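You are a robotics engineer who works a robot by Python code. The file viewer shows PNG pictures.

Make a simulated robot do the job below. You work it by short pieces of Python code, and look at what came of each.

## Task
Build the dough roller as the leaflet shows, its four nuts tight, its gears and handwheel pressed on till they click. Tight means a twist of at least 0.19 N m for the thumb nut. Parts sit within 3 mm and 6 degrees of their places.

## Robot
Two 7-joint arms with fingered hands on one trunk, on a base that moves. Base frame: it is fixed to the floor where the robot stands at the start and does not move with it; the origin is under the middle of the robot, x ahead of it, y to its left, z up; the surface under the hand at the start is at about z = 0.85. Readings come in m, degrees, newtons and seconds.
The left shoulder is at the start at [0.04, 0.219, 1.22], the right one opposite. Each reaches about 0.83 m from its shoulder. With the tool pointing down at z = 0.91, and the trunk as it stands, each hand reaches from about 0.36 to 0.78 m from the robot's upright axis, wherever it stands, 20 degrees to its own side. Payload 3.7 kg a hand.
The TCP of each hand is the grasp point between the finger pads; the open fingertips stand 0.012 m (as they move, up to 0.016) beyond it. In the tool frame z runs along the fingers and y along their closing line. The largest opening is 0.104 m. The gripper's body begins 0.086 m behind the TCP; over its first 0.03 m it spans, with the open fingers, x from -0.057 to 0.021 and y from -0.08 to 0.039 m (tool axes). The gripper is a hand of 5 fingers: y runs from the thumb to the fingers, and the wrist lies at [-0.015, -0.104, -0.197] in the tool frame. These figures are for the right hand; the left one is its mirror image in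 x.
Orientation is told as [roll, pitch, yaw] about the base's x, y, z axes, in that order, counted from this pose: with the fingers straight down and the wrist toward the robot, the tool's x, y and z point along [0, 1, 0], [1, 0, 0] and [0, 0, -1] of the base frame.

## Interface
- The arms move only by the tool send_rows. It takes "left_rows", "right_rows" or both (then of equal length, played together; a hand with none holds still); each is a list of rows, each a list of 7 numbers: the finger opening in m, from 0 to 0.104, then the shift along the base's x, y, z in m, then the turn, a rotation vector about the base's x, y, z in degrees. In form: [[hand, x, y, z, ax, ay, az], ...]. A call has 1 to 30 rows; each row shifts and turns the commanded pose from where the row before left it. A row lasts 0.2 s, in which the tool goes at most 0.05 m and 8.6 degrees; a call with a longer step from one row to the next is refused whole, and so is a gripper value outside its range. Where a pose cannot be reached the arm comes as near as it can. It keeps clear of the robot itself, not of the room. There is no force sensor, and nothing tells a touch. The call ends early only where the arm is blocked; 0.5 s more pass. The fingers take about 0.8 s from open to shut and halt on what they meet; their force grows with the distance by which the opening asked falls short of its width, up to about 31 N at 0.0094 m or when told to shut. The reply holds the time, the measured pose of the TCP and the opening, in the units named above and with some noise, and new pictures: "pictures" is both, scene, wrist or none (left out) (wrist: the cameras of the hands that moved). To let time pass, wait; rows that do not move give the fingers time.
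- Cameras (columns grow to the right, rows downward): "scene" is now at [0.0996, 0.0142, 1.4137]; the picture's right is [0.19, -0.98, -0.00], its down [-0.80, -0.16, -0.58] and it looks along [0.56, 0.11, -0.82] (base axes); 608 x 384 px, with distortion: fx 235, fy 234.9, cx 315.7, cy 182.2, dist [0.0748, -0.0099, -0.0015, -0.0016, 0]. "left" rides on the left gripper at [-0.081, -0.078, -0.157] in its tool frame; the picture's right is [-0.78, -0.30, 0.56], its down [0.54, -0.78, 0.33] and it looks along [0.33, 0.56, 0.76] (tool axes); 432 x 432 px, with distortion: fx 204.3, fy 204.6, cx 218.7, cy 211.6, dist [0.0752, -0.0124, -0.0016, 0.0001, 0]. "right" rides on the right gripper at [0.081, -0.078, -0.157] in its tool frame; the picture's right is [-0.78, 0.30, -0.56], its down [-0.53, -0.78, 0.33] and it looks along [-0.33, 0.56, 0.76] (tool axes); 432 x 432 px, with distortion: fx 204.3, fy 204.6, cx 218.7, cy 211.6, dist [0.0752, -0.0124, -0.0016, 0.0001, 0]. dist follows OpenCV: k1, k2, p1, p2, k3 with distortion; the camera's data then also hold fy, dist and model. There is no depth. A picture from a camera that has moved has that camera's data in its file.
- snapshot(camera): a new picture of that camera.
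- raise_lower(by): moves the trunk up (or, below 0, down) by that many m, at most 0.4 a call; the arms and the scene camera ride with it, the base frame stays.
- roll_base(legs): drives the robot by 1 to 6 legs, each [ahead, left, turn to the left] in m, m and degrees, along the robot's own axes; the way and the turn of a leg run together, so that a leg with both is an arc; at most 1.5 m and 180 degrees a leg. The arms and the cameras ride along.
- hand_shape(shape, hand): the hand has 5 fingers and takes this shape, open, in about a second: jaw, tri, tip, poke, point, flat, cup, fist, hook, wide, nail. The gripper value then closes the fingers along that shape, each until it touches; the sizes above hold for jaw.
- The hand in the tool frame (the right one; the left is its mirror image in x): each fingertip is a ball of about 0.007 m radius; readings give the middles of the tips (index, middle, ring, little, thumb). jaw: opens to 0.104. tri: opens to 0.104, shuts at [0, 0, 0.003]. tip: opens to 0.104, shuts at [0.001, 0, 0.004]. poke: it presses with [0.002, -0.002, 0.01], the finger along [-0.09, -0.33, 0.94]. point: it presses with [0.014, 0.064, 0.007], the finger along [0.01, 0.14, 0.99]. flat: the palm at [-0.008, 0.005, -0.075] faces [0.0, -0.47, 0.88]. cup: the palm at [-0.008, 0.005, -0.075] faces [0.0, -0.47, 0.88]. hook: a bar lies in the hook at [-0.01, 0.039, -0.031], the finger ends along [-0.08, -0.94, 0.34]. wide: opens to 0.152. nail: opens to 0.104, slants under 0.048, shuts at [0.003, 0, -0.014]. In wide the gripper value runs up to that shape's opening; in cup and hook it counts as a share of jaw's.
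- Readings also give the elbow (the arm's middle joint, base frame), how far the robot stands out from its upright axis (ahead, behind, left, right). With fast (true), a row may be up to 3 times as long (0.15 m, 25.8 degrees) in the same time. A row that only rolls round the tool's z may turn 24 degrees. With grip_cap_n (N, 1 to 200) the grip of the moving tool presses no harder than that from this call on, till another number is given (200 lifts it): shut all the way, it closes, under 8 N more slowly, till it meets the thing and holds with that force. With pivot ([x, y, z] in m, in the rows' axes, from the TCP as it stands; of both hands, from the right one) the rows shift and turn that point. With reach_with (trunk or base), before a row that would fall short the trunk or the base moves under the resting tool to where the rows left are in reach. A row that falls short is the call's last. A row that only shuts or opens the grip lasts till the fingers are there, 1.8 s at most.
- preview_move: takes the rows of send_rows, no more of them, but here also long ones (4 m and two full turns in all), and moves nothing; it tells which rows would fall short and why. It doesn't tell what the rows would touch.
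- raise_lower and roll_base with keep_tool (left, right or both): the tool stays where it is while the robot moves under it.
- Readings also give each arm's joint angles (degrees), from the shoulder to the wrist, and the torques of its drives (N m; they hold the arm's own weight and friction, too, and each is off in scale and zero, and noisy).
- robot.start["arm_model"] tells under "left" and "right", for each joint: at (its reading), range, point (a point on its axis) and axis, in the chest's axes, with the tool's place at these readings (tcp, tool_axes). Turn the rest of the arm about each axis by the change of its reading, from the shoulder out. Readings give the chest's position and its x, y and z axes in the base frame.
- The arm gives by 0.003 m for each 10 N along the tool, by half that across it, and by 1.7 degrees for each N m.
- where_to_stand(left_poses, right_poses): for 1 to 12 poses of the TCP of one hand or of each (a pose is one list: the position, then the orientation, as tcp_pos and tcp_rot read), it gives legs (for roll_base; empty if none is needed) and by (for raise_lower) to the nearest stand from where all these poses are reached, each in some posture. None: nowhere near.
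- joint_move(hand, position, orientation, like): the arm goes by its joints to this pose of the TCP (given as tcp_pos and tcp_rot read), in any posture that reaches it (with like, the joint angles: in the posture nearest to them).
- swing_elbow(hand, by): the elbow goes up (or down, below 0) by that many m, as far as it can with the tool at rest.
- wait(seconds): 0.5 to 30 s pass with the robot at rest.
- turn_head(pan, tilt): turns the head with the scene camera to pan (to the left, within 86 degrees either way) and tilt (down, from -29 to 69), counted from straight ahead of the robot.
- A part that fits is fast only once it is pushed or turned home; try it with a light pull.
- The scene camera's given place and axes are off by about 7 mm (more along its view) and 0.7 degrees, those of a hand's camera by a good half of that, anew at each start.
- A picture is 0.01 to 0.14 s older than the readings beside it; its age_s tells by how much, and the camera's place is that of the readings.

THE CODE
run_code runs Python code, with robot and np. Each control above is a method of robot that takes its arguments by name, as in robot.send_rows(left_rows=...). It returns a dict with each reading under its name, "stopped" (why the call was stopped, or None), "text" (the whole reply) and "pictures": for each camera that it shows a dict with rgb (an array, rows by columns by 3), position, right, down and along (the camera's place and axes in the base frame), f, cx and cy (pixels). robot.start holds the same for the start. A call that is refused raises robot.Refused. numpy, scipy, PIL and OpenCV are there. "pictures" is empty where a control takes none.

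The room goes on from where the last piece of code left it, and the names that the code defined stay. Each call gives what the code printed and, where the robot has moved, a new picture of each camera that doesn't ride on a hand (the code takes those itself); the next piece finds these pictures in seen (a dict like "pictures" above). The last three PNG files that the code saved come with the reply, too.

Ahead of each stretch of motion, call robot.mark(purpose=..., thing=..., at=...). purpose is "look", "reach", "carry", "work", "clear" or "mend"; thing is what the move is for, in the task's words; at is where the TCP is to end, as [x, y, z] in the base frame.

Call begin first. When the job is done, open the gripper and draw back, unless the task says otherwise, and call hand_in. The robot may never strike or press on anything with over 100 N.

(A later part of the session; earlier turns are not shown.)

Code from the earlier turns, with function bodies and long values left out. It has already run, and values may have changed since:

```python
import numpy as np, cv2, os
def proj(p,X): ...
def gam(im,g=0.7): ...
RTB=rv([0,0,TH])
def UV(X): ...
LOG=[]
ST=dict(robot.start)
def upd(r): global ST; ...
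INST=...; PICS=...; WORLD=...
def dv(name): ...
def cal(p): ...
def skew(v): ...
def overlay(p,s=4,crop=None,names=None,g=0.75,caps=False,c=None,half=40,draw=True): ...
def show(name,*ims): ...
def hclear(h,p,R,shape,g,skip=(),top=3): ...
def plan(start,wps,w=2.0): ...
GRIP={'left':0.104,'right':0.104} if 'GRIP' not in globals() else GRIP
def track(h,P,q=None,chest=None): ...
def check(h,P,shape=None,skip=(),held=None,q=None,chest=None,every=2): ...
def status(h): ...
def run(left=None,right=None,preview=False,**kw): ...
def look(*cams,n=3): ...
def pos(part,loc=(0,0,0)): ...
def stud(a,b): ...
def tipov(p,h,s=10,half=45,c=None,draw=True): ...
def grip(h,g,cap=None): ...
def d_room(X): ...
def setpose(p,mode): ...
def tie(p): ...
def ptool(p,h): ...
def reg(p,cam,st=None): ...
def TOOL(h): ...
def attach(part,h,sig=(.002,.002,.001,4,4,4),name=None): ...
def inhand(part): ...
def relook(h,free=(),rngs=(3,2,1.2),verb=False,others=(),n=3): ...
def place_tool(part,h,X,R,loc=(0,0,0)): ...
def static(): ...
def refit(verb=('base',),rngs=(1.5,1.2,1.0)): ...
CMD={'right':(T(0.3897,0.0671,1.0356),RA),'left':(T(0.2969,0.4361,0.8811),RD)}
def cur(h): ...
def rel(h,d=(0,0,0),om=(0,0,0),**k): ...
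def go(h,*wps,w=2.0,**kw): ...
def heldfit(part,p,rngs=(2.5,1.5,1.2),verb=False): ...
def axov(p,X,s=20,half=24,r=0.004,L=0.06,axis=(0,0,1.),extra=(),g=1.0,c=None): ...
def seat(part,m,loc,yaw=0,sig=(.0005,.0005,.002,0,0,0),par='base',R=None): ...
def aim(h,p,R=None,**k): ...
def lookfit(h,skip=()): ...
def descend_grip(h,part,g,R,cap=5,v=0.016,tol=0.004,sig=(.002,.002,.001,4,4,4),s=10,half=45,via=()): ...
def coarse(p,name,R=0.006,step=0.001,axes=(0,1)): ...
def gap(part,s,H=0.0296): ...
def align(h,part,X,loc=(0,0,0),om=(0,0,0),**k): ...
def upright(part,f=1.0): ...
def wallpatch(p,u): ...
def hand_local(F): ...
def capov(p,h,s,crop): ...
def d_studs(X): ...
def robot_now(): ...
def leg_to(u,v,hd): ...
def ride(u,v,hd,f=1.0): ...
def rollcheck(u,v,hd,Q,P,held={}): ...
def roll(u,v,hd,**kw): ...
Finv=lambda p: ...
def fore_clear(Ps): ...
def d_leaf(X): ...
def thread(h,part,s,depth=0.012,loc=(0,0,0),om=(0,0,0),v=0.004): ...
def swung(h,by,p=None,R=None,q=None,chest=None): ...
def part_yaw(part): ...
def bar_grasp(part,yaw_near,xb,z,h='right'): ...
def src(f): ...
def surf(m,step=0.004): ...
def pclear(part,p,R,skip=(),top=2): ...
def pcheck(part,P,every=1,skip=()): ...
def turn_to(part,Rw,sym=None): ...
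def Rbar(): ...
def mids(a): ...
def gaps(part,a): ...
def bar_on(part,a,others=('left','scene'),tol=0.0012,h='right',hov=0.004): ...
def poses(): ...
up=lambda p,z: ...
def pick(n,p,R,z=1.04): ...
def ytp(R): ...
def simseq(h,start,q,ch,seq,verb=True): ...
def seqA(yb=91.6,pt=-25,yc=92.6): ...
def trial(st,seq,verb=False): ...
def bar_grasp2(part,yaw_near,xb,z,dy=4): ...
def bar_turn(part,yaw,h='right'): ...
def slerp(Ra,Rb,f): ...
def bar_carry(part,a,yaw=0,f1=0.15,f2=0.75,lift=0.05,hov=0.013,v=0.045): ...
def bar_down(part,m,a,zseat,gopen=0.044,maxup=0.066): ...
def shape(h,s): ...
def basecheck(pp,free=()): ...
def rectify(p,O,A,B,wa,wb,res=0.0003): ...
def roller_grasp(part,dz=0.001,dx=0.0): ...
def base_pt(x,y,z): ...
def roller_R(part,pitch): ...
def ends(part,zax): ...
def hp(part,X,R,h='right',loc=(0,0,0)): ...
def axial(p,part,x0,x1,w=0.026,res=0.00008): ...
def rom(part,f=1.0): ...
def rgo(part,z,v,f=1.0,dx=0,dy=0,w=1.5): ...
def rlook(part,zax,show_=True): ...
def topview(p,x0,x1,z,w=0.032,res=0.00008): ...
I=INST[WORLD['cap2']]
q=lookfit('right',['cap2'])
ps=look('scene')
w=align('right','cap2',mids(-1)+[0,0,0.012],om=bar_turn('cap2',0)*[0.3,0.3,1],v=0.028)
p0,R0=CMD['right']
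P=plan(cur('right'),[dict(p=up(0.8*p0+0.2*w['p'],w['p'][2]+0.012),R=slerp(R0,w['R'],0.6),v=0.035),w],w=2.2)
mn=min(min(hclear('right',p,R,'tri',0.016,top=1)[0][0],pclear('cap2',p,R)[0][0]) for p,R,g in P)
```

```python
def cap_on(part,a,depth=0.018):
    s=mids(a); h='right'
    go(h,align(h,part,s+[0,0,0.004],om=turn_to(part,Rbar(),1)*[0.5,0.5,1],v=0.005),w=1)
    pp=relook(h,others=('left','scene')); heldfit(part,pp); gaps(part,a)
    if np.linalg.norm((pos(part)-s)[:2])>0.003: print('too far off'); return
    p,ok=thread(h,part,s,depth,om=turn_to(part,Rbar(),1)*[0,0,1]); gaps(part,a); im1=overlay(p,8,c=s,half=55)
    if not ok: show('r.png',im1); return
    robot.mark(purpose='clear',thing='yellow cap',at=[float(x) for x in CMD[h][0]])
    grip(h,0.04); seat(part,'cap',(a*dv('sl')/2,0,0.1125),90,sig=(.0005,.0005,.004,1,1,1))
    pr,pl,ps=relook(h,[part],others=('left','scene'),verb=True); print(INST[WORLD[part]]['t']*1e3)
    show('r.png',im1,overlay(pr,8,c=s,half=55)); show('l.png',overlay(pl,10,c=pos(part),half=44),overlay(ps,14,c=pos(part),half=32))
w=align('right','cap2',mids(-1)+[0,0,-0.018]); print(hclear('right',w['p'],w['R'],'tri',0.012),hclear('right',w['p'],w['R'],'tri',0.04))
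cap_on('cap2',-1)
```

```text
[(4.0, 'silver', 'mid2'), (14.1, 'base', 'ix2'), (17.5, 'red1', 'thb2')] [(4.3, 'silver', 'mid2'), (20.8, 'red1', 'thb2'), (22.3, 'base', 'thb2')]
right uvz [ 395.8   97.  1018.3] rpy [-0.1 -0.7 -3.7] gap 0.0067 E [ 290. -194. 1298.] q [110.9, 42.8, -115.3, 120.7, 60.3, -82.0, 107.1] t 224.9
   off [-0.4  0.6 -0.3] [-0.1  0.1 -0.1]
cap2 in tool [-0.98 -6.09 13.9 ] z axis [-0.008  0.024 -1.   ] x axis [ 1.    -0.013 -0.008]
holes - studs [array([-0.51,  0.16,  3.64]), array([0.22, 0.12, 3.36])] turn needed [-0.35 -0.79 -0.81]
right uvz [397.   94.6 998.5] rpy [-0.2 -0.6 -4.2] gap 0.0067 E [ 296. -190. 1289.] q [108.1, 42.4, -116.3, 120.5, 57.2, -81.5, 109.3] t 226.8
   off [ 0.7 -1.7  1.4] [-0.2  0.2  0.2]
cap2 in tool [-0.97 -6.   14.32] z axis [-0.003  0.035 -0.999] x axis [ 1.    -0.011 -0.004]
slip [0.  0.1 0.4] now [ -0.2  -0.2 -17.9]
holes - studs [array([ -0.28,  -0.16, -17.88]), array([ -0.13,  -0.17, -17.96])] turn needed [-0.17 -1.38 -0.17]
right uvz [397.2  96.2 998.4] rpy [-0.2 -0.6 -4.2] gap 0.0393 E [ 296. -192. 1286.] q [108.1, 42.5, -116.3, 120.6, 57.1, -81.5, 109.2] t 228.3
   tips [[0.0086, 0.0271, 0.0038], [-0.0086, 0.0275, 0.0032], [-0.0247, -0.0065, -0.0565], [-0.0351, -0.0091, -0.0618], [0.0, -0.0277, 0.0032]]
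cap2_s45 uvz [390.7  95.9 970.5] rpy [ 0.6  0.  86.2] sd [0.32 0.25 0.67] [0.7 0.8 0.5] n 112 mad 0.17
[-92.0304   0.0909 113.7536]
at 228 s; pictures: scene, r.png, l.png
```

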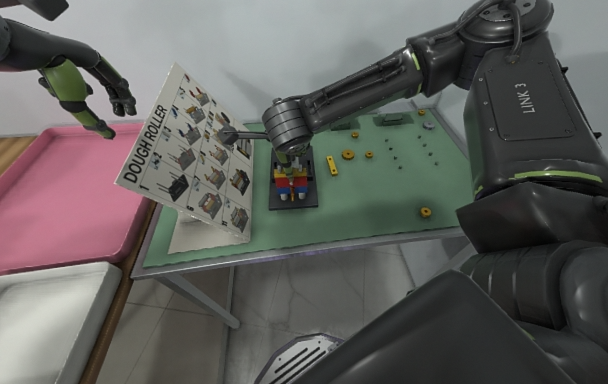

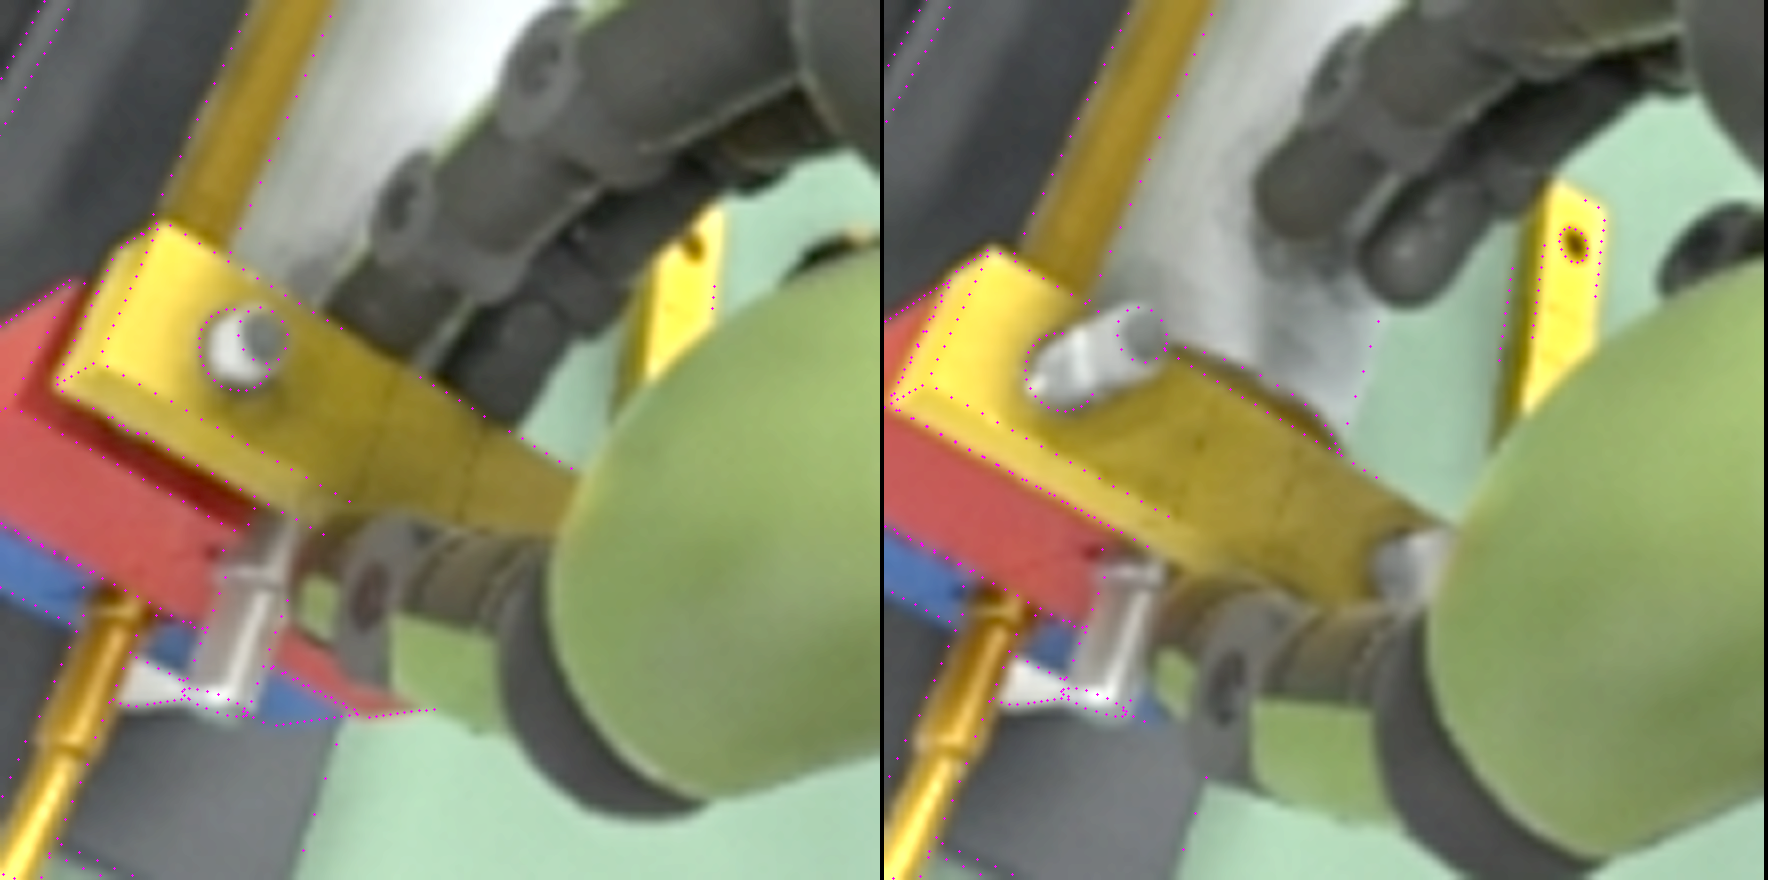

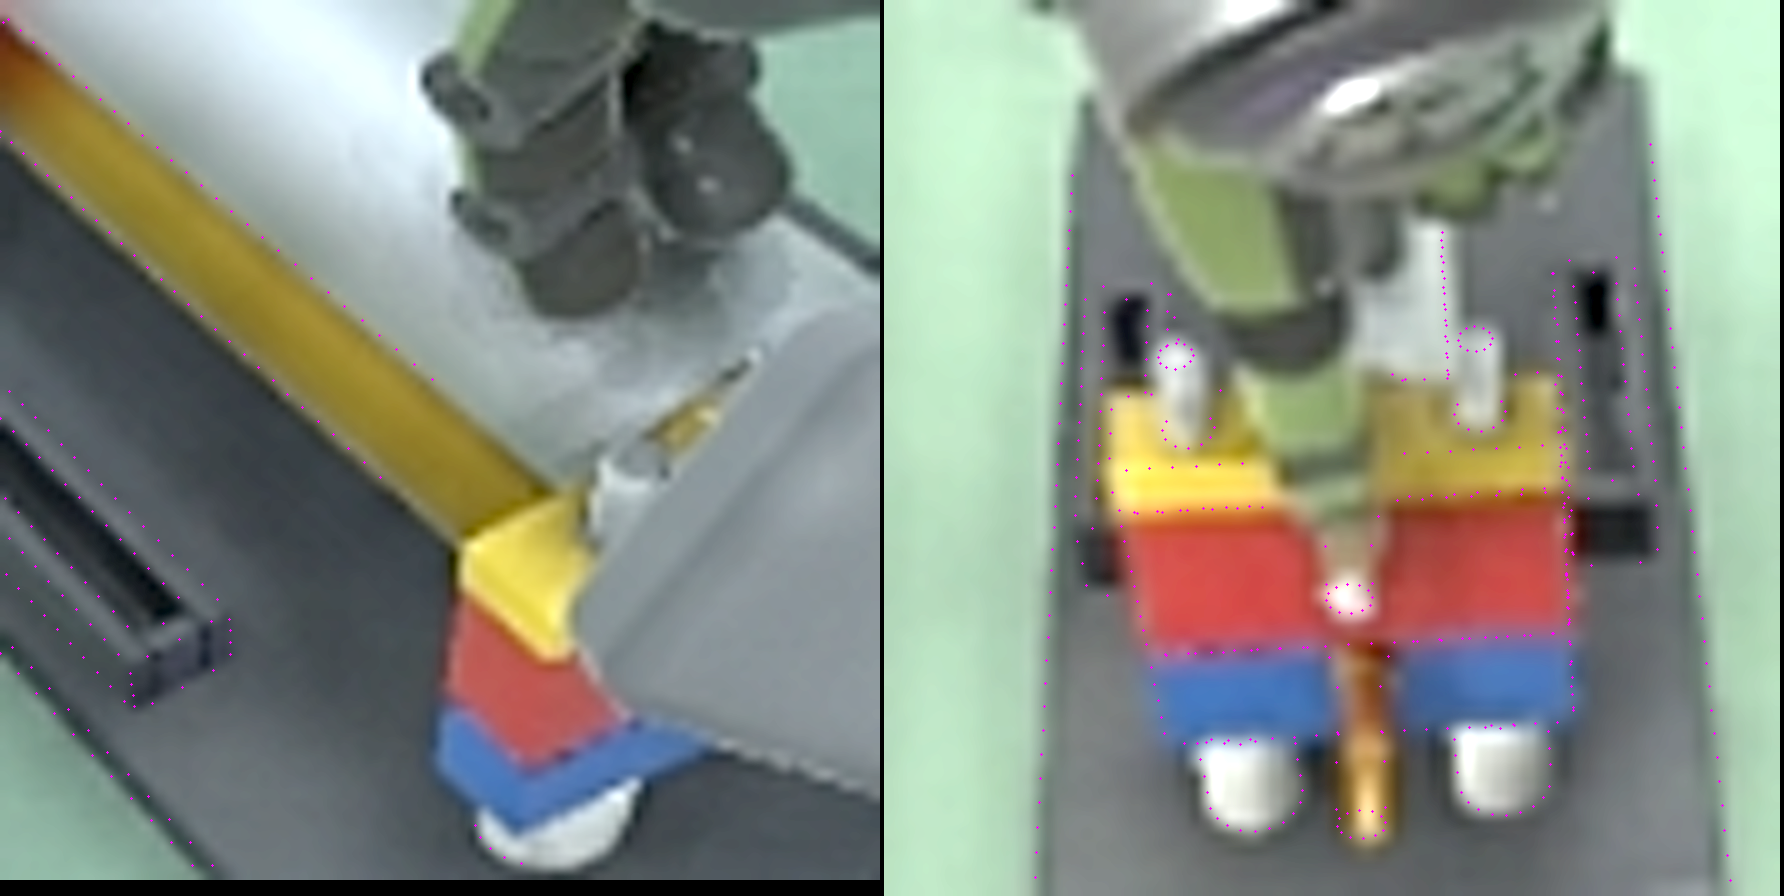

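```python
def toolview(p,h,y0=-0.06,y1=0.06,z0=-0.05,z1=0.03,x=0.0,res=0.00014):
    a,B=p['tools'][h]; c=a+B@np.array([x,(y0+y1)/2,(z0+z1)/2]); im=gam(rectify(p,c,B[:,1],B[:,2],(y1-y0)/2,(z1-z0)/2,res),0.7).copy()
    for y in np.arange(np.ceil(y0/0.01)*0.01,y1,0.01):
        i=int((y-y0)/res); cv2.line(im,(i,0),(i,20),(255,0,0),1); cv2.putText(im,'%d'%round(y*1e3),(i-12,35),0,0.45,(255,0,0),1)
    for z in np.arange(np.ceil(z0/0.005)*0.005,z1,0.005):
        j=int((z-z0)/res); cv2.line(im,(0,j),(20,j),(255,0,0),1); cv2.putText(im,'%d'%round(z*1e3),(22,j+5),0,0.45,(255,0,0),1)
        if z>=-1e-6:
            for i in range(0,im.shape[1],12): im[j,i]=(255,0,0)
    q=cal(p)
    for F in p['st'][h+'_fingertips']:
        X=np.array(F); o=B.T@(q['position']-a); X=o+(X-o)*(x-o[0])/(X[0]-o[0]); cv2.circle(im,(int((X[1]-y0)/res),int((X[2]-z0)/res)),int(0.007/res),(0,255,255),1)
    return im
sc=[]
for p in PICS:
    for h in ('left','right'):
        if p['cam']==h: continue
        a,B=p['tools'][h]; q=cal(p); o=B.T@(q['position']-a); d=np.linalg.norm(o); uv=proj(q,a)[0]; H,W=p['rgb'].shape[:2]
        if (a-q['position'])@q['along']>0.05 and 15<uv[0]<W-15 and 15<uv[1]<H-15: sc.append((round(abs(o[0])/d,2),round(o[2]/d,2),round(d,2),p['id'],p['cam'],h,p['st'][h+'_shape'],p['st'][h+'_finger_gap']))
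sc.sort(key=lambda s:-s[0]**3/s[2]); print(sc[:14])
ims=[toolview(PICS[int(s[3][1:])],s[5]) for s in (sc[0],sc[2],sc[4],sc[7])]
show('a.png',np.vstack(ims[:2]),np.vstack(ims[2:]))
```

```text
[(np.float64(0.8), np.float64(-0.54), np.float64(0.62), 'p102', 'scene', 'right', 'tri', 0.0321), (np.float64(0.79), np.float64(-0.57), np.float64(0.62), 'p151', 'scene', 'right', 'tri', 0.032), (np.float64(0.77), np.float64(-0.6), np.float64(0.65), 'p154', 'scene', 'right', 'tri', 0.0326), (np.float64(0.66), np.float64(-0.74), np.float64(0.42), 'p52', 'left', 'right', 'jaw', 0.0959), (np.float64(0.75), np.float64(-0.61), np.float64(0.66), 'p157', 'scene', 'right', 'tri', 0.0326), (np.float64(0.73), np.float64(-0.63), np.float64(0.67), 'p160', 'scene', 'right', 'tri', 0.0326), (np.float64(0.73), np.float64(-0.63), np.float64(0.67), 'p163', 'scene', 'right', 'tri', 0.0582), (np.float64(0.74), np.float64(-0.64), np.float64(0.76), 'p131', 'scene', 'right', 'jaw', 0.0498), (np.float64(0.71), np.float64(-0.63), np.float64(0.68), 'p105', 'scene', 'right', 'tri', 0.0316), (np.float64(0.72), np.float64(-0.59), np.float64(0.74), 'p116', 'scene', 'right', 'jaw', 0.0959), (np.float64(0.7), np.float64(-0.64), np.float64(0.69), 'p108', 'scene', 'right', 'tri', 0.0316), (np.float64(0.68), np.float64(-0.66), np.float64(0.7), 'p111', 'scene', 'right', 'tri', 0.0316), (np.float64(0.68), np.float64(-0.66), np.float64(0.7), 'p114', 'scene', 'right', 'tri', 0.061), (np.float64(0.67), np.float64(-0.7), np.float64(0.71), 'p15', 'scene', 'left', 'tri', 0.0436)]
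at 228 s; pictures: a.png
```

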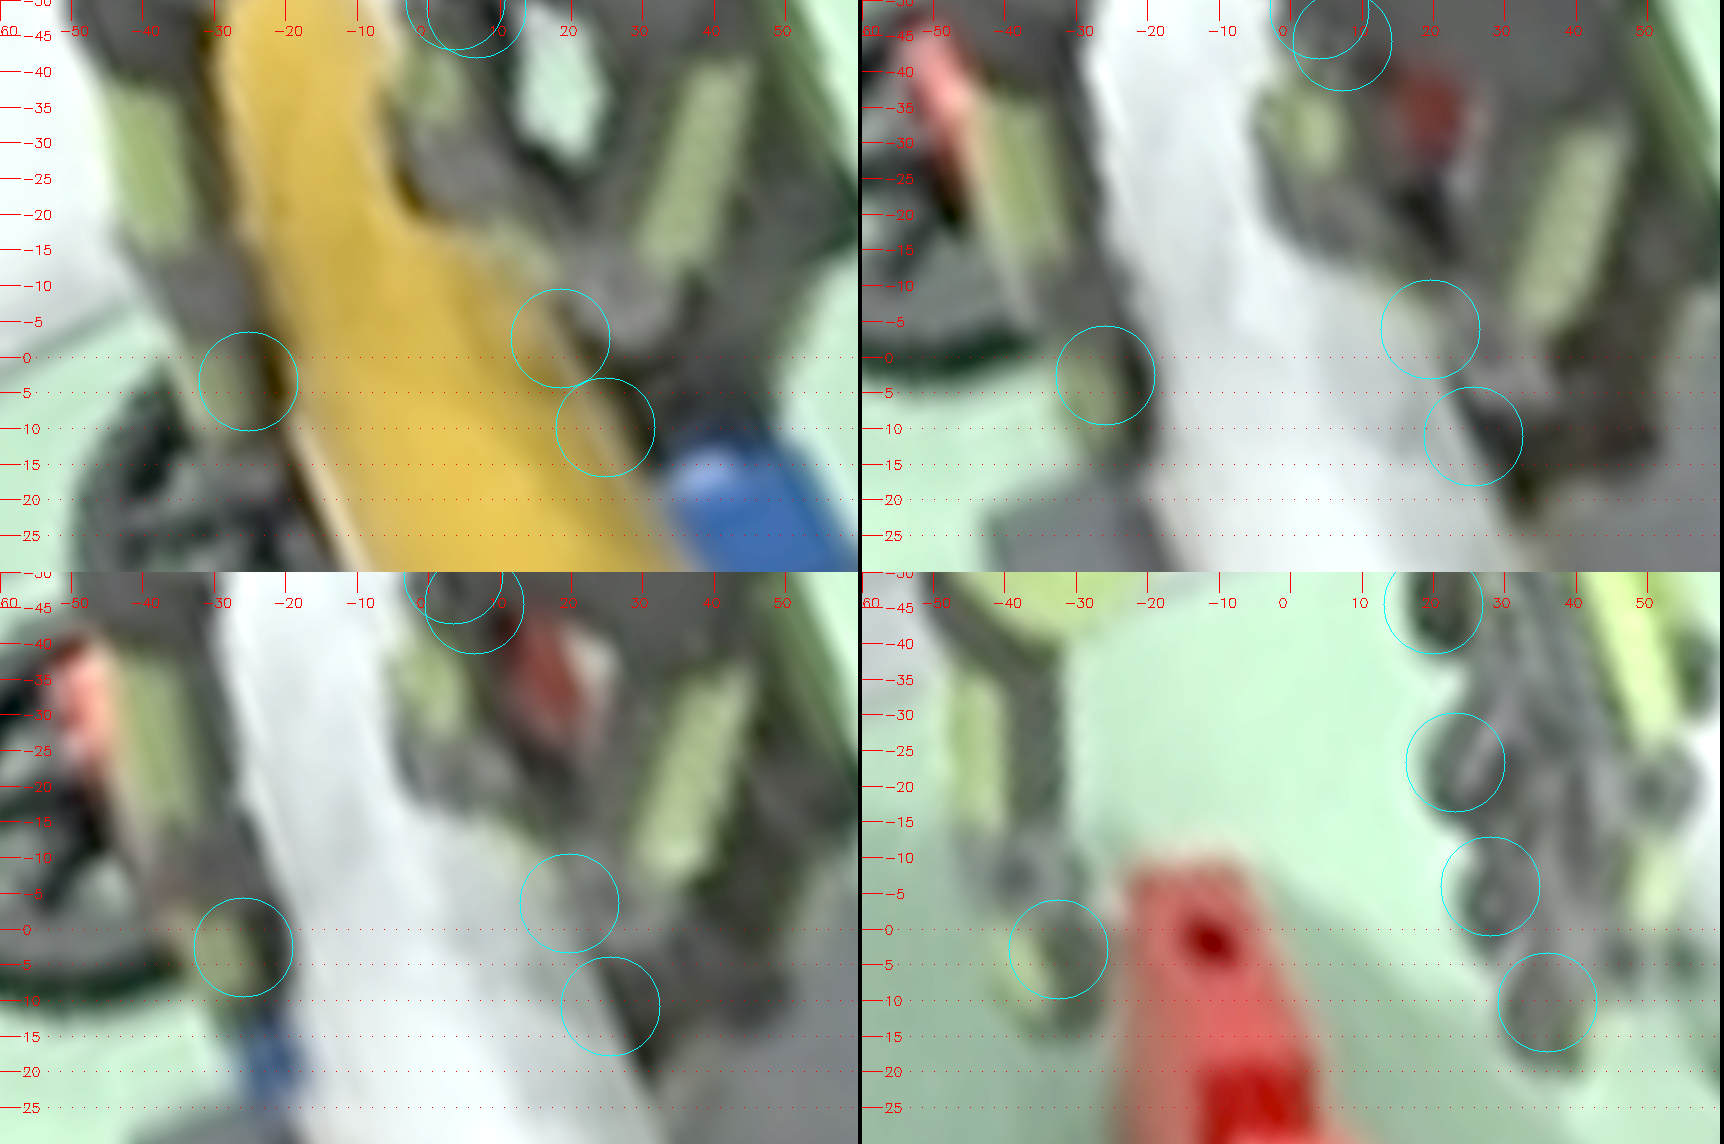

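```python
def cap_grasp(part,yn):
    g,R,y=bar_grasp(part,yn,0.0,0.0142); return g+R[:,1]*0.003,R,y
g2,R2,y2=cap_grasp('cap1',90); print(UV(g2)*1e3,y2,hclear('right',g2,R2,'tri',0.032,top=5))
p0,R0=CMD['right']; p1=up(p0,1.035)
P=plan(cur('right'),[dict(p=p1,v=0.025),dict(p=up(0.1*p1+0.9*g2,1.02)+RTB@[0,-0.01,0],R=slerp(R0,R2,0.7),g=0.032,v=0.04,a=8),dict(p=g2+[0,0,0.06],R=R2,v=0.035,a=8),dict(p=g2+[0,0,0.035],v=0.02)],w=2.5)
check('right',P); print([hclear('right',p,R,'tri',g,top=1)[0][0] for p,R,g in P]); run(right=P,preview=True)
```

```text
[502.8148 -35.7298 870.9664] 92.87176080526376 [(3.2, 'table', 'mid2'), (5.0, 'cap1', 'thb2'), (11.2, 'base', 'mid1'), (32.0, 'gearG', 'thb2'), (53.2, 'red2', 'lit1')]
0 [ 396.   96. 1002.] g40 E [ 296. -190. 1288.] q [ 108.   42. -116.  120.   57.  -81.  109.] arm [240. 262. 430. 296. 168.] [(9.4, 'silver', 'mid2'), (14.6, 'cap2', 'thb2')] 
2 [ 401.   90. 1028.] g40 E [ 287. -206. 1299.] q [ 112.   45. -115.  121.   60.  -80.  103.] arm [263. 246. 439. 322. 190.] [(26.7, 'base', 'thb2'), (35.7, 'silver', 'ix2')] 
4 [ 420.   65. 1031.] g38 E [ 265. -254. 1289.] q [ 113.   55. -116.  120.   59.  -69.   83.] arm [308. 198. 425. 326. 188.] [(21.8, 'base', 'thb2'), (39.6, 'cap2', 'thb2')] 
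6 [ 442.   36. 1028.] g36 E [ 241. -293. 1275.] q [ 114.   63. -118.  116.   66.  -55.   56.] arm [353. 159. 389. 322. 192.] [(44.8, 'silver', 'ix2'), (49.9, 'base', 'thb2')] 
8 [ 463.    6. 1025.] g34 E [ 226. -312. 1265.] q [ 114.   68. -119.  107.   84.  -45.   21.] arm [394. 140. 347. 319. 211.] [(57.5, 'silver', 'ix2'), (81.2, 'base', 'mid1')] 
10 [ 484.  -22. 1019.] g33 E [ 225. -314. 1255.] q [ 110.   69. -116.   95.  107.  -46.  -18.] arm [428. 138. 301. 314. 237.] [(74.8, 'silver', 'ix2'), (76.7, 'base', 'mid1')] 
12 [496. -34. 988.] g32 E [ 241. -298. 1240.] q [ 101.   66. -112.   83.  123.  -51.  -49.] arm [428. 154. 262. 283. 230.] [(65.5, 'base', 'mid1'), (66.8, 'silver', 'ix1')] 
14 [501. -35. 941.] g32 E [ 263. -272. 1217.] q [  91.   60. -108.   71.  133.  -57.  -72.] arm [406. 180. 230. 237. 194.] [(51.2, 'silver', 'mid1'), (53.1, 'base', 'mid2')] 
16 [503. -36. 910.] g32 E [ 272. -258. 1201.] q [  86.   57. -107.   65.  136.  -59.  -81.] arm [389. 194. 220. 205. 174.] [(33.4, 'base', 'mid2'), (33.8, 'cap1', 'thb2')] 
17 [503. -36. 906.] g32 E [ 272. -257. 1199.] q [  86.   57. -107.   65.  136.  -59.  -81.] arm [387. 195. 220. 201. 173.] [(30.2, 'cap1', 'thb2'), (31.3, 'base', 'mid2')] 
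[9.4, 22.4, 26.7, 23.0, 21.8, 32.7, 44.8, 50.3, 57.5, 66.4, 74.8, 71.8, 65.5, 56.4, 51.2, 39.6, 33.4, 30.2]
18 rows: every row is in reach
at 228 s; pictures: scene
```

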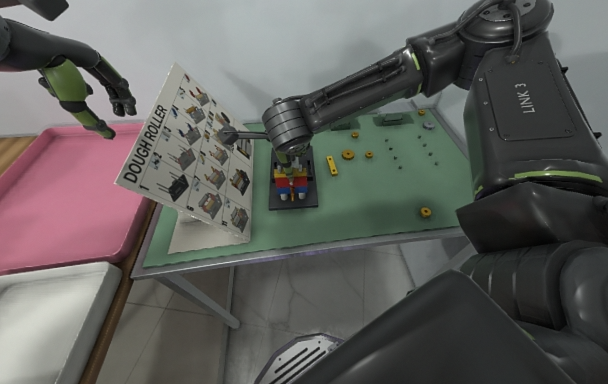

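```python
robot.mark(purpose='reach',thing='second yellow cap',at=[float(x) for x in g2])
run(right=P)
ps=relook('right',['cap1'],verb=True,others=('scene',))
g2,R2,y2=cap_grasp('cap1',90)
show('r.png',tipov(ps[0],'right',7,60,c=g2),overlay(ps[0],2))
```

```text
right uvz [503.8 -36.7 907.3] rpy [-0.1 -0.2 92.9] gap 0.03 E [ 268. -264. 1196.] q [84.6, 57.2, -104.4, 65.6, 134.1, -59.2, -80.3] t 232.3
   off [ 1.  -1.   1.3] [ 0.2 -0.1  0. ]
cap1 uvz [502.7 -39.1 856.8] rpy [-0.  -0.   2.9] sd [0.18 0.17 0.  ] [0.  0.  0.3] n 127 mad 0.11
at 232 s; pictures: scene, r.png
```

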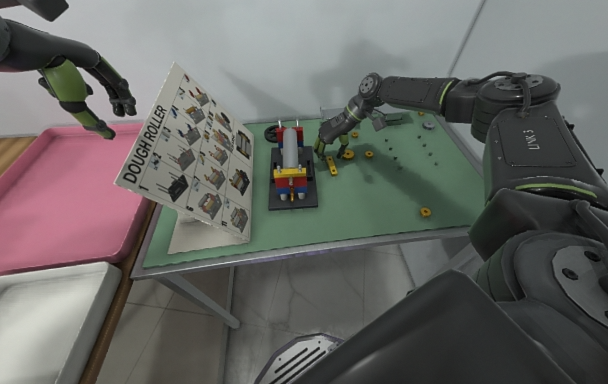

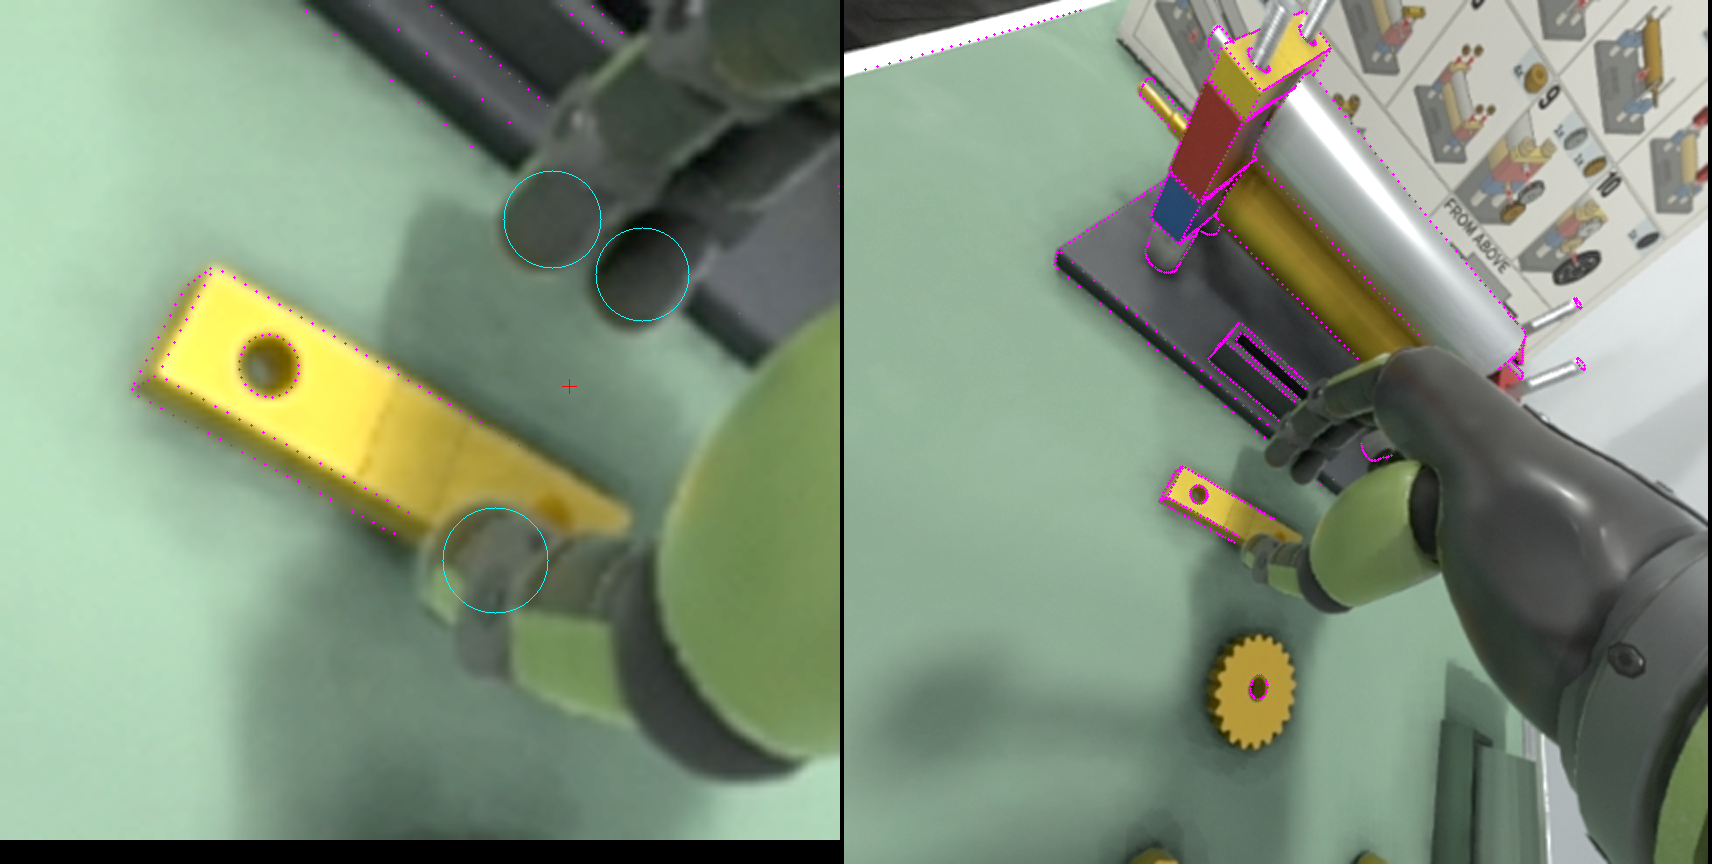

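```python
def grip(h,g,cap=None):
    kw={} if cap is None else dict(grip_cap_n=cap); t0=ST['t']
    r=upd(robot.send_rows(**{h+'_rows':[[g,0,0,0,0,0,0]]},**kw)); GRIP[h]=g
    if g==0 and r['t']-t0<1.2: r=upd(robot.wait(seconds=0.7))
    status(h); print('   tips',r[h+'_fingertips']); return r
print(ST['right_fingertips'])
g2=g2-R2[:,1]*0.001
q=descend_grip('right','cap1',g2,R2,cap=6,s=8,half=55,v=0.012,tol=0.003)
```

```text
[[0.0088, 0.0231, 0.004], [-0.0077, 0.0235, 0.0037], [-0.025, -0.007, -0.0565], [-0.0355, -0.0087, -0.0615], [0.0003, -0.0239, 0.0036]]
right uvz [503.6 -34.8 871.4] rpy [-0.1 -0.1 92.9] gap 0.0302 E [ 274. -249. 1182.] q [80.3, 54.8, -105.2, 61.9, 136.9, -56.5, -84.7] t 233.7
   off [2.2 1.1 1.1] [ 0.1 -0.1 -0. ]
goal in tool [ 1.2 -1.4 -0.2]
right uvz [503.4 -37.3 871.7] rpy [-0.2  0.  92.9] gap 0.0114 E [ 274. -251. 1185.] q [80.4, 54.9, -105.3, 62.0, 136.7, -56.5, -84.5] t 235.0
   tips [[0.0092, 0.0102, 0.0044], [-0.0092, 0.011, 0.0042], [-0.0248, -0.0067, -0.0572], [-0.0368, -0.0077, -0.0635], [0.0001, -0.0188, 0.0042]]
cap1 in tool [ 1.35 -3.1  14.06] z axis [-0.003  0.    -1.   ] x axis [-1.     0.001  0.003]
cap1 in tool [ 1.22 -3.96 13.9 ] z axis [ 0.006 -0.02  -1.   ] x axis [-1.     0.016 -0.007]
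at 235 s; pictures: scene, r.png
```

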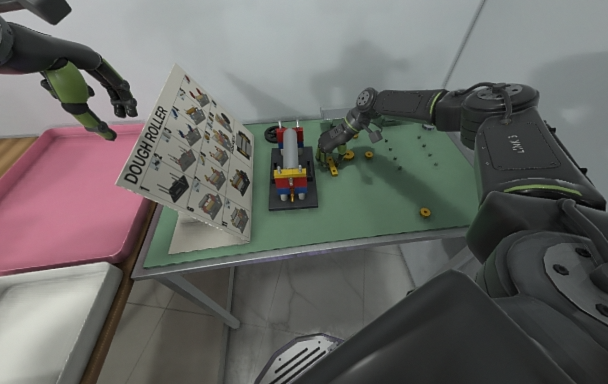

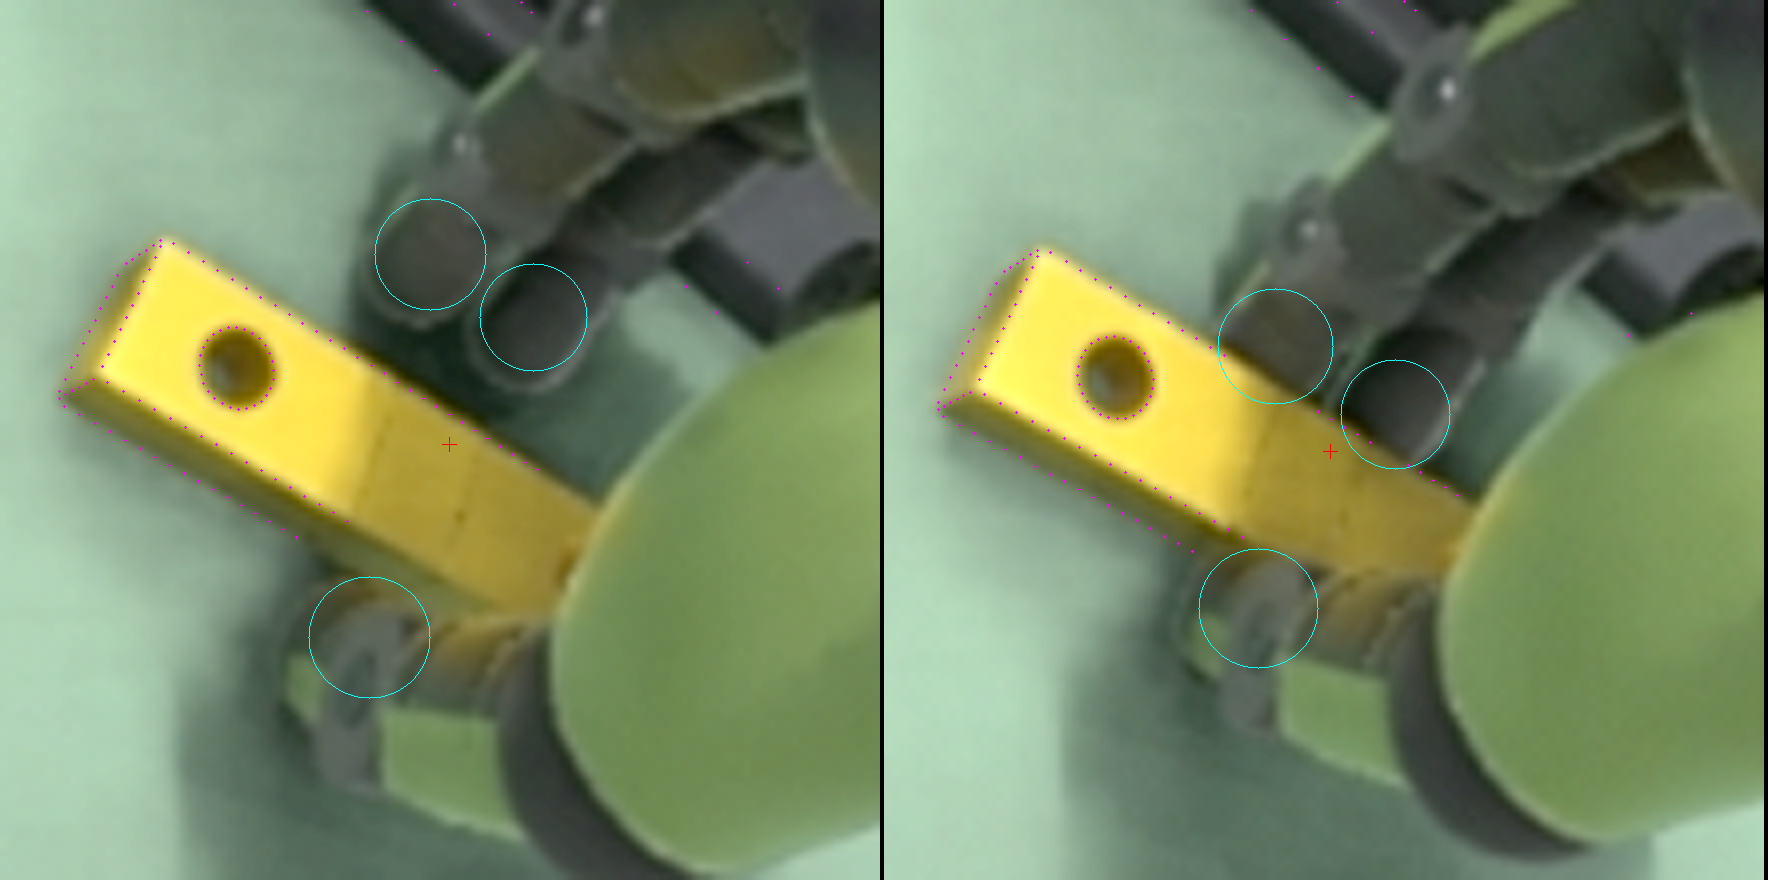

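```python
w=align('right','cap1',mids(1)+[0,0,0.012],om=bar_turn('cap1',0)*[0.3,0.3,1],v=0.028); p0,R0=CMD['right']
P=plan(cur('right'),[dict(p=p0+[0,0,0.016],v=0.01),dict(p=p0+RTB@[0.005,-0.005,0.05],v=0.025),dict(p=up(0.7*p0+0.3*w['p'],w['p'][2]+0.014),R=slerp(R0,w['R'],0.65),v=0.035,a=8),w],w=2.2)
check('right',P,held=0.016); pcheck('cap1',P)
mn=min(min(hclear('right',p,R,'tri',0.016,top=1)[0][0],pclear('cap1',p,R)[0][0]) for p,R,g in P[2:]); print(mn)
if mn>8:
    robot.mark(purpose='carry',thing='second yellow cap',at=[float(x) for x in w['p']+[0,0,-0.028]])
    run(right=P)
    pp=relook('right',others=('left','scene'))
    heldfit('cap1',pp,(3,2,1.2),verb=True); gaps('cap1',1); print(ST['right_fingertips'])
    show('r.png',overlay(pp[0],8,c=mids(1)+[0,0,0.02],half=55),overlay(pp[1],10,c=mids(1),half=44))
```

```text
0 [501. -36. 873.] g0 E [ 274. -249. 1182.] q [  80.   54. -105.   61.  137.  -57.  -85.] arm [370. 203. 221. 168. 160.] [(4.8, 'table', 'mid2'), (16.3, 'base', 'mid1')] 
2 [503. -37. 895.] g0 E [ 272. -254. 1193.] q [  83.   56. -106.   63.  136.  -58.  -83.] arm [382. 198. 220. 190. 169.] [(26.9, 'table', 'mid2'), (30.3, 'base', 'mid1')] 
4 [508. -37. 933.] g0 E [ 265. -268. 1212.] q [  89.   59. -107.   69.  133.  -56.  -72.] arm [402. 184. 227. 228. 189.] [(51.8, 'red2', 'mid1'), (54.0, 'base', 'ix2')] 
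6 [513. -27. 962.] g0 E [ 254. -284. 1234.] q [  97.   62. -112.   79.  124.  -46.  -48.] arm [408. 168. 251. 258. 204.] [(43.1, 'red2', 'mid1'), (51.2, 'silver', 'ix1')] 
8 [517. -17. 992.] g0 E [ 247. -289. 1258.] q [ 107.   63. -120.   87.  110.  -40.  -19.] arm [407. 163. 273. 288. 219.] [(45.8, 'base', 'mid1'), (53.9, 'red2', 'mid2')] 
10 [ 521.   -7. 1022.] g0 E [ 246. -284. 1284.] q [ 116.   61. -126.   93.   94.  -40.   13.] arm [399. 168. 292. 318. 221.] [(53.9, 'base', 'ix2'), (63.3, 'red2', 'ix2')] 
12 [ 533.   14. 1038.] g0 E [ 258. -258. 1306.] q [ 119.   55. -129.   94.   82.  -44.   42.] arm [372. 194. 299. 333. 212.] [(44.5, 'base', 'ix2'), (63.5, 'red2', 'ix2')] 
14 [ 555.   49. 1032.] g0 E [ 282. -204. 1316.] q [ 116.   44. -129.   88.   76.  -50.   64.] arm [318. 248. 288. 328. 191.] [(20.6, 'base', 'ix2'), (44.0, 'silver', 'ix2')] 
16 [ 573.   78. 1027.] g0 E [ 298. -152. 1315.] q [ 113.   34. -129.   79.   77.  -56.   77.] arm [271. 300. 274. 323. 185.] [(20.1, 'base', 'mid2'), (35.7, 'silver', 'thb2')] 
17 [ 576.   82. 1026.] g0 E [ 300. -145. 1314.] q [ 112.   33. -128.   78.   77.  -57.   78.] arm [264. 307. 271. 323. 185.] [(22.0, 'base', 'mid2'), (34.8, 'silver', 'thb2')] 
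part: [(0, 1.4, 'table'), (1, 8.4, 'table'), (2, 23.6, 'table'), (3, 43.3, 'table'), (4, 59.1, 'gearG'), (5, 64.0, 'base'), (6, 68.2, 'base'), (7, 68.9, 'silver'), (8, 60.5, 'silver'), (9, 55.9, 'silver'), (10, 55.8, 'silver'), (11, 56.1, 'silver'), (12, 50.2, 'silver'), (13, 34.3, 'base'), (14, 20.7, 'base'), (15, 14.4, 'base'), (16, 12.1, 'base'), (17, 11.4, 'base')]
11.4
right uvz [ 576.8   82.1 1025.7] rpy [ 0.1  0.4 -4.6] gap 0.0113 E [ 303. -159. 1298.] q [108.3, 36.1, -119.5, 79.0, 71.4, -62.1, 77.0] t 239.1
   off [ 0.8 -0.3 -0.8] [-0.1  0.  -0.1]
cap1_h46 uvz [ 573.    85.1 1012.7] rpy [ -1.1   0.6 -93.2] sd [0.21 0.26 0.36] [1.  0.6 0.4] n 178 mad 0.13
cap1 in tool [ 1.37 -3.59 13.44] z axis [-0.01   0.011 -1.   ] x axis [-1.     0.026  0.01 ]
holes - studs [array([-1.11,  1.15, 11.37]), array([-1.57,  1.17, 11.93])] turn needed [-0.68 -1.08 -0.52]
[[0.0092, 0.0102, 0.0044], [-0.0092, 0.011, 0.0042], [-0.0256, -0.0045, -0.0649], [-0.036, -0.0066, -0.0705], [-0.0007, -0.0182, 0.0028]]
at 239 s; pictures: scene, r.png
```

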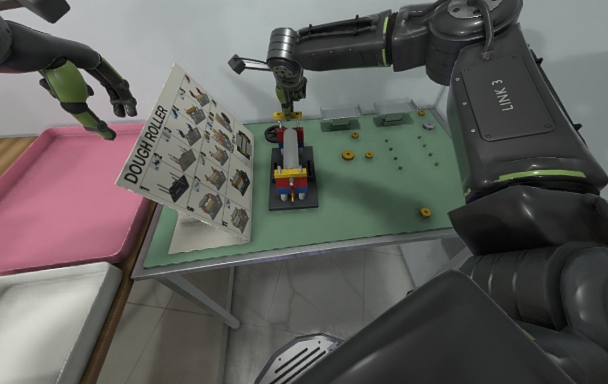

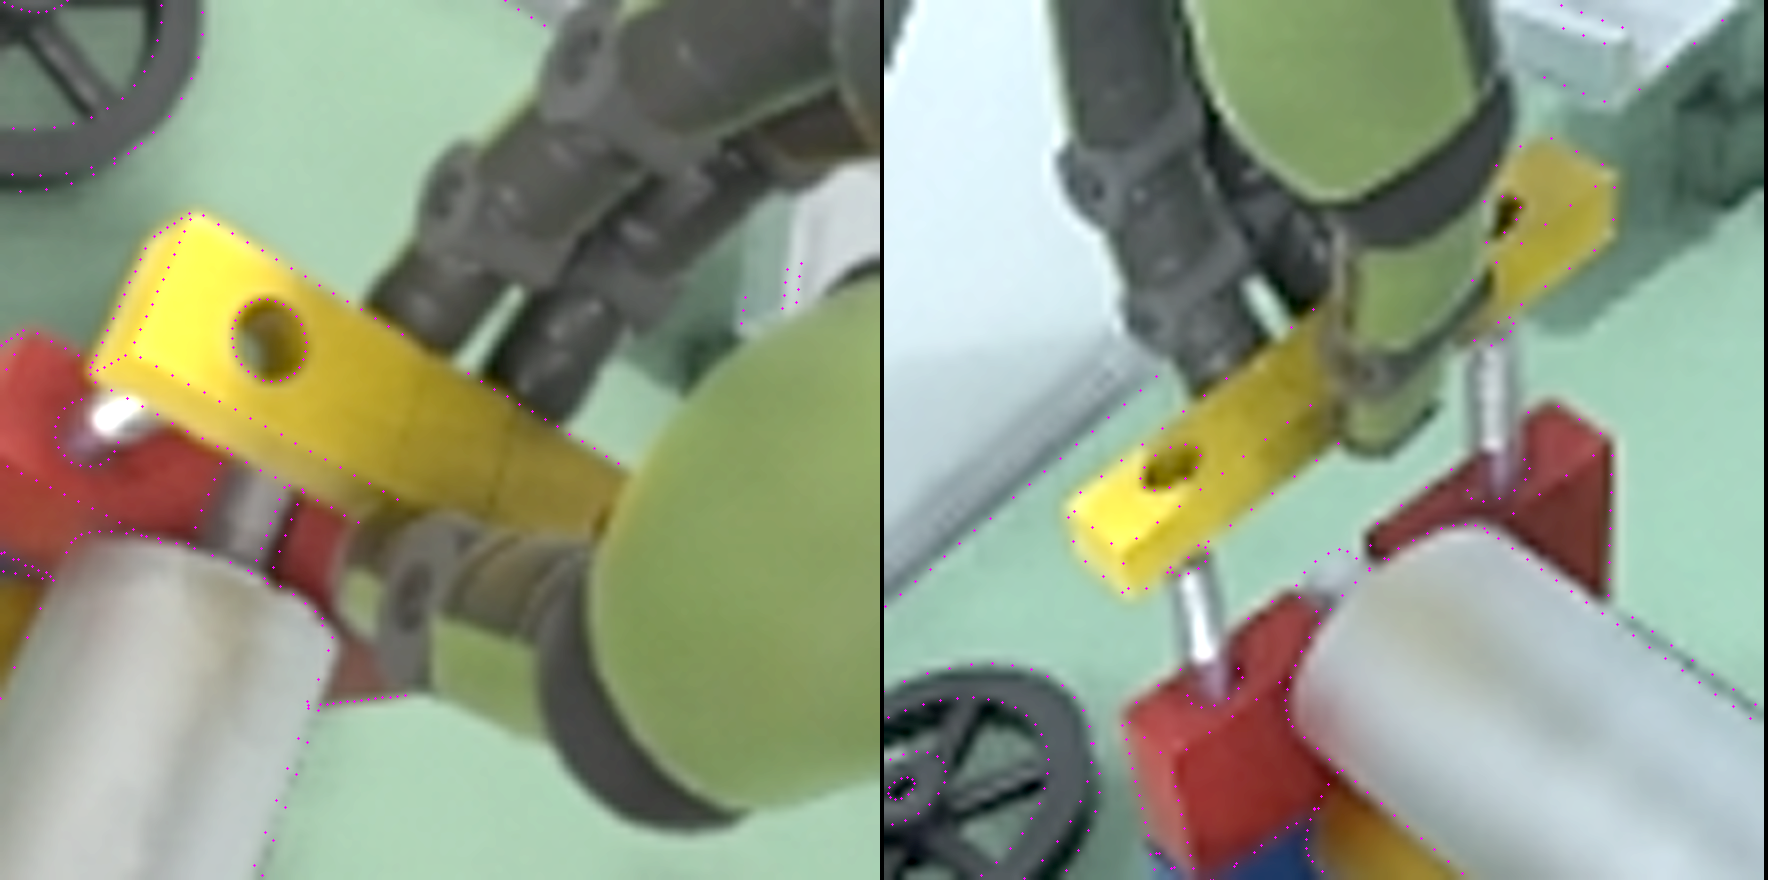

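```python
cap_on('cap1',1,0.0155)
```

```text
right uvz [ 577.7   81.2 1018.7] rpy [ 0.1 -0.1 -5.1] gap 0.0113 E [ 304. -157. 1290.] q [107.4, 36.0, -119.8, 78.8, 70.2, -61.6, 78.2] t 240.1
   off [ 0.6 -0.1 -0.1] [ 0.2  0.1 -0. ]
cap1 in tool [ 1.52 -3.56 13.37] z axis [-0.014  0.01  -1.   ] x axis [-0.999  0.029  0.015]
holes - studs [array([ 1.16, -0.56,  3.22]), array([ 0.91, -0.55,  3.97])] turn needed [-0.87 -0.53 -0.28]
right uvz [ 577.6   83.1 1000.9] rpy [ 0.1 -0.1 -5.1] gap 0.0114 E [ 308. -150. 1288.] q [106.5, 35.2, -121.7, 78.7, 69.6, -59.6, 80.1] t 241.8
   off [1.5 1.2 1.2] [0.2 0.1 0.2]
cap1 in tool [ 1.43 -3.38 13.9 ] z axis [-0.008  0.006 -1.   ] x axis [-1.     0.021  0.009]
slip [-0.1  0.2  0.5] now [  0.2   1.1 -15.2]
holes - studs [array([  0.14,   1.1 , -15.36]), array([  0.28,   1.09, -14.99])] turn needed [-0.43 -0.3   0.16]
right uvz [ 577.1   83.6 1000.6] rpy [ 0.1 -0.1 -5.1] gap 0.0394 E [ 306. -152. 1283.] q [106.5, 35.2, -121.7, 78.8, 69.4, -59.6, 80.3] t 243.3
   tips [[0.0088, 0.0264, 0.0037], [-0.0078, 0.0263, 0.0043], [-0.0241, -0.0072, -0.0564], [-0.0356, -0.0092, -0.0632], [-0.0007, -0.0287, 0.0026]]
cap1_s47 uvz [574.4  84.1 968.8] rpy [ 0.5  0.5 86.3] sd [0.34 0.3  0.66] [0.8 0.8 0.5] n 102 mad 0.31
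[ 92.0503   0.1848 112.0678]
at 243 s; pictures: scene, r.png, l.png
```

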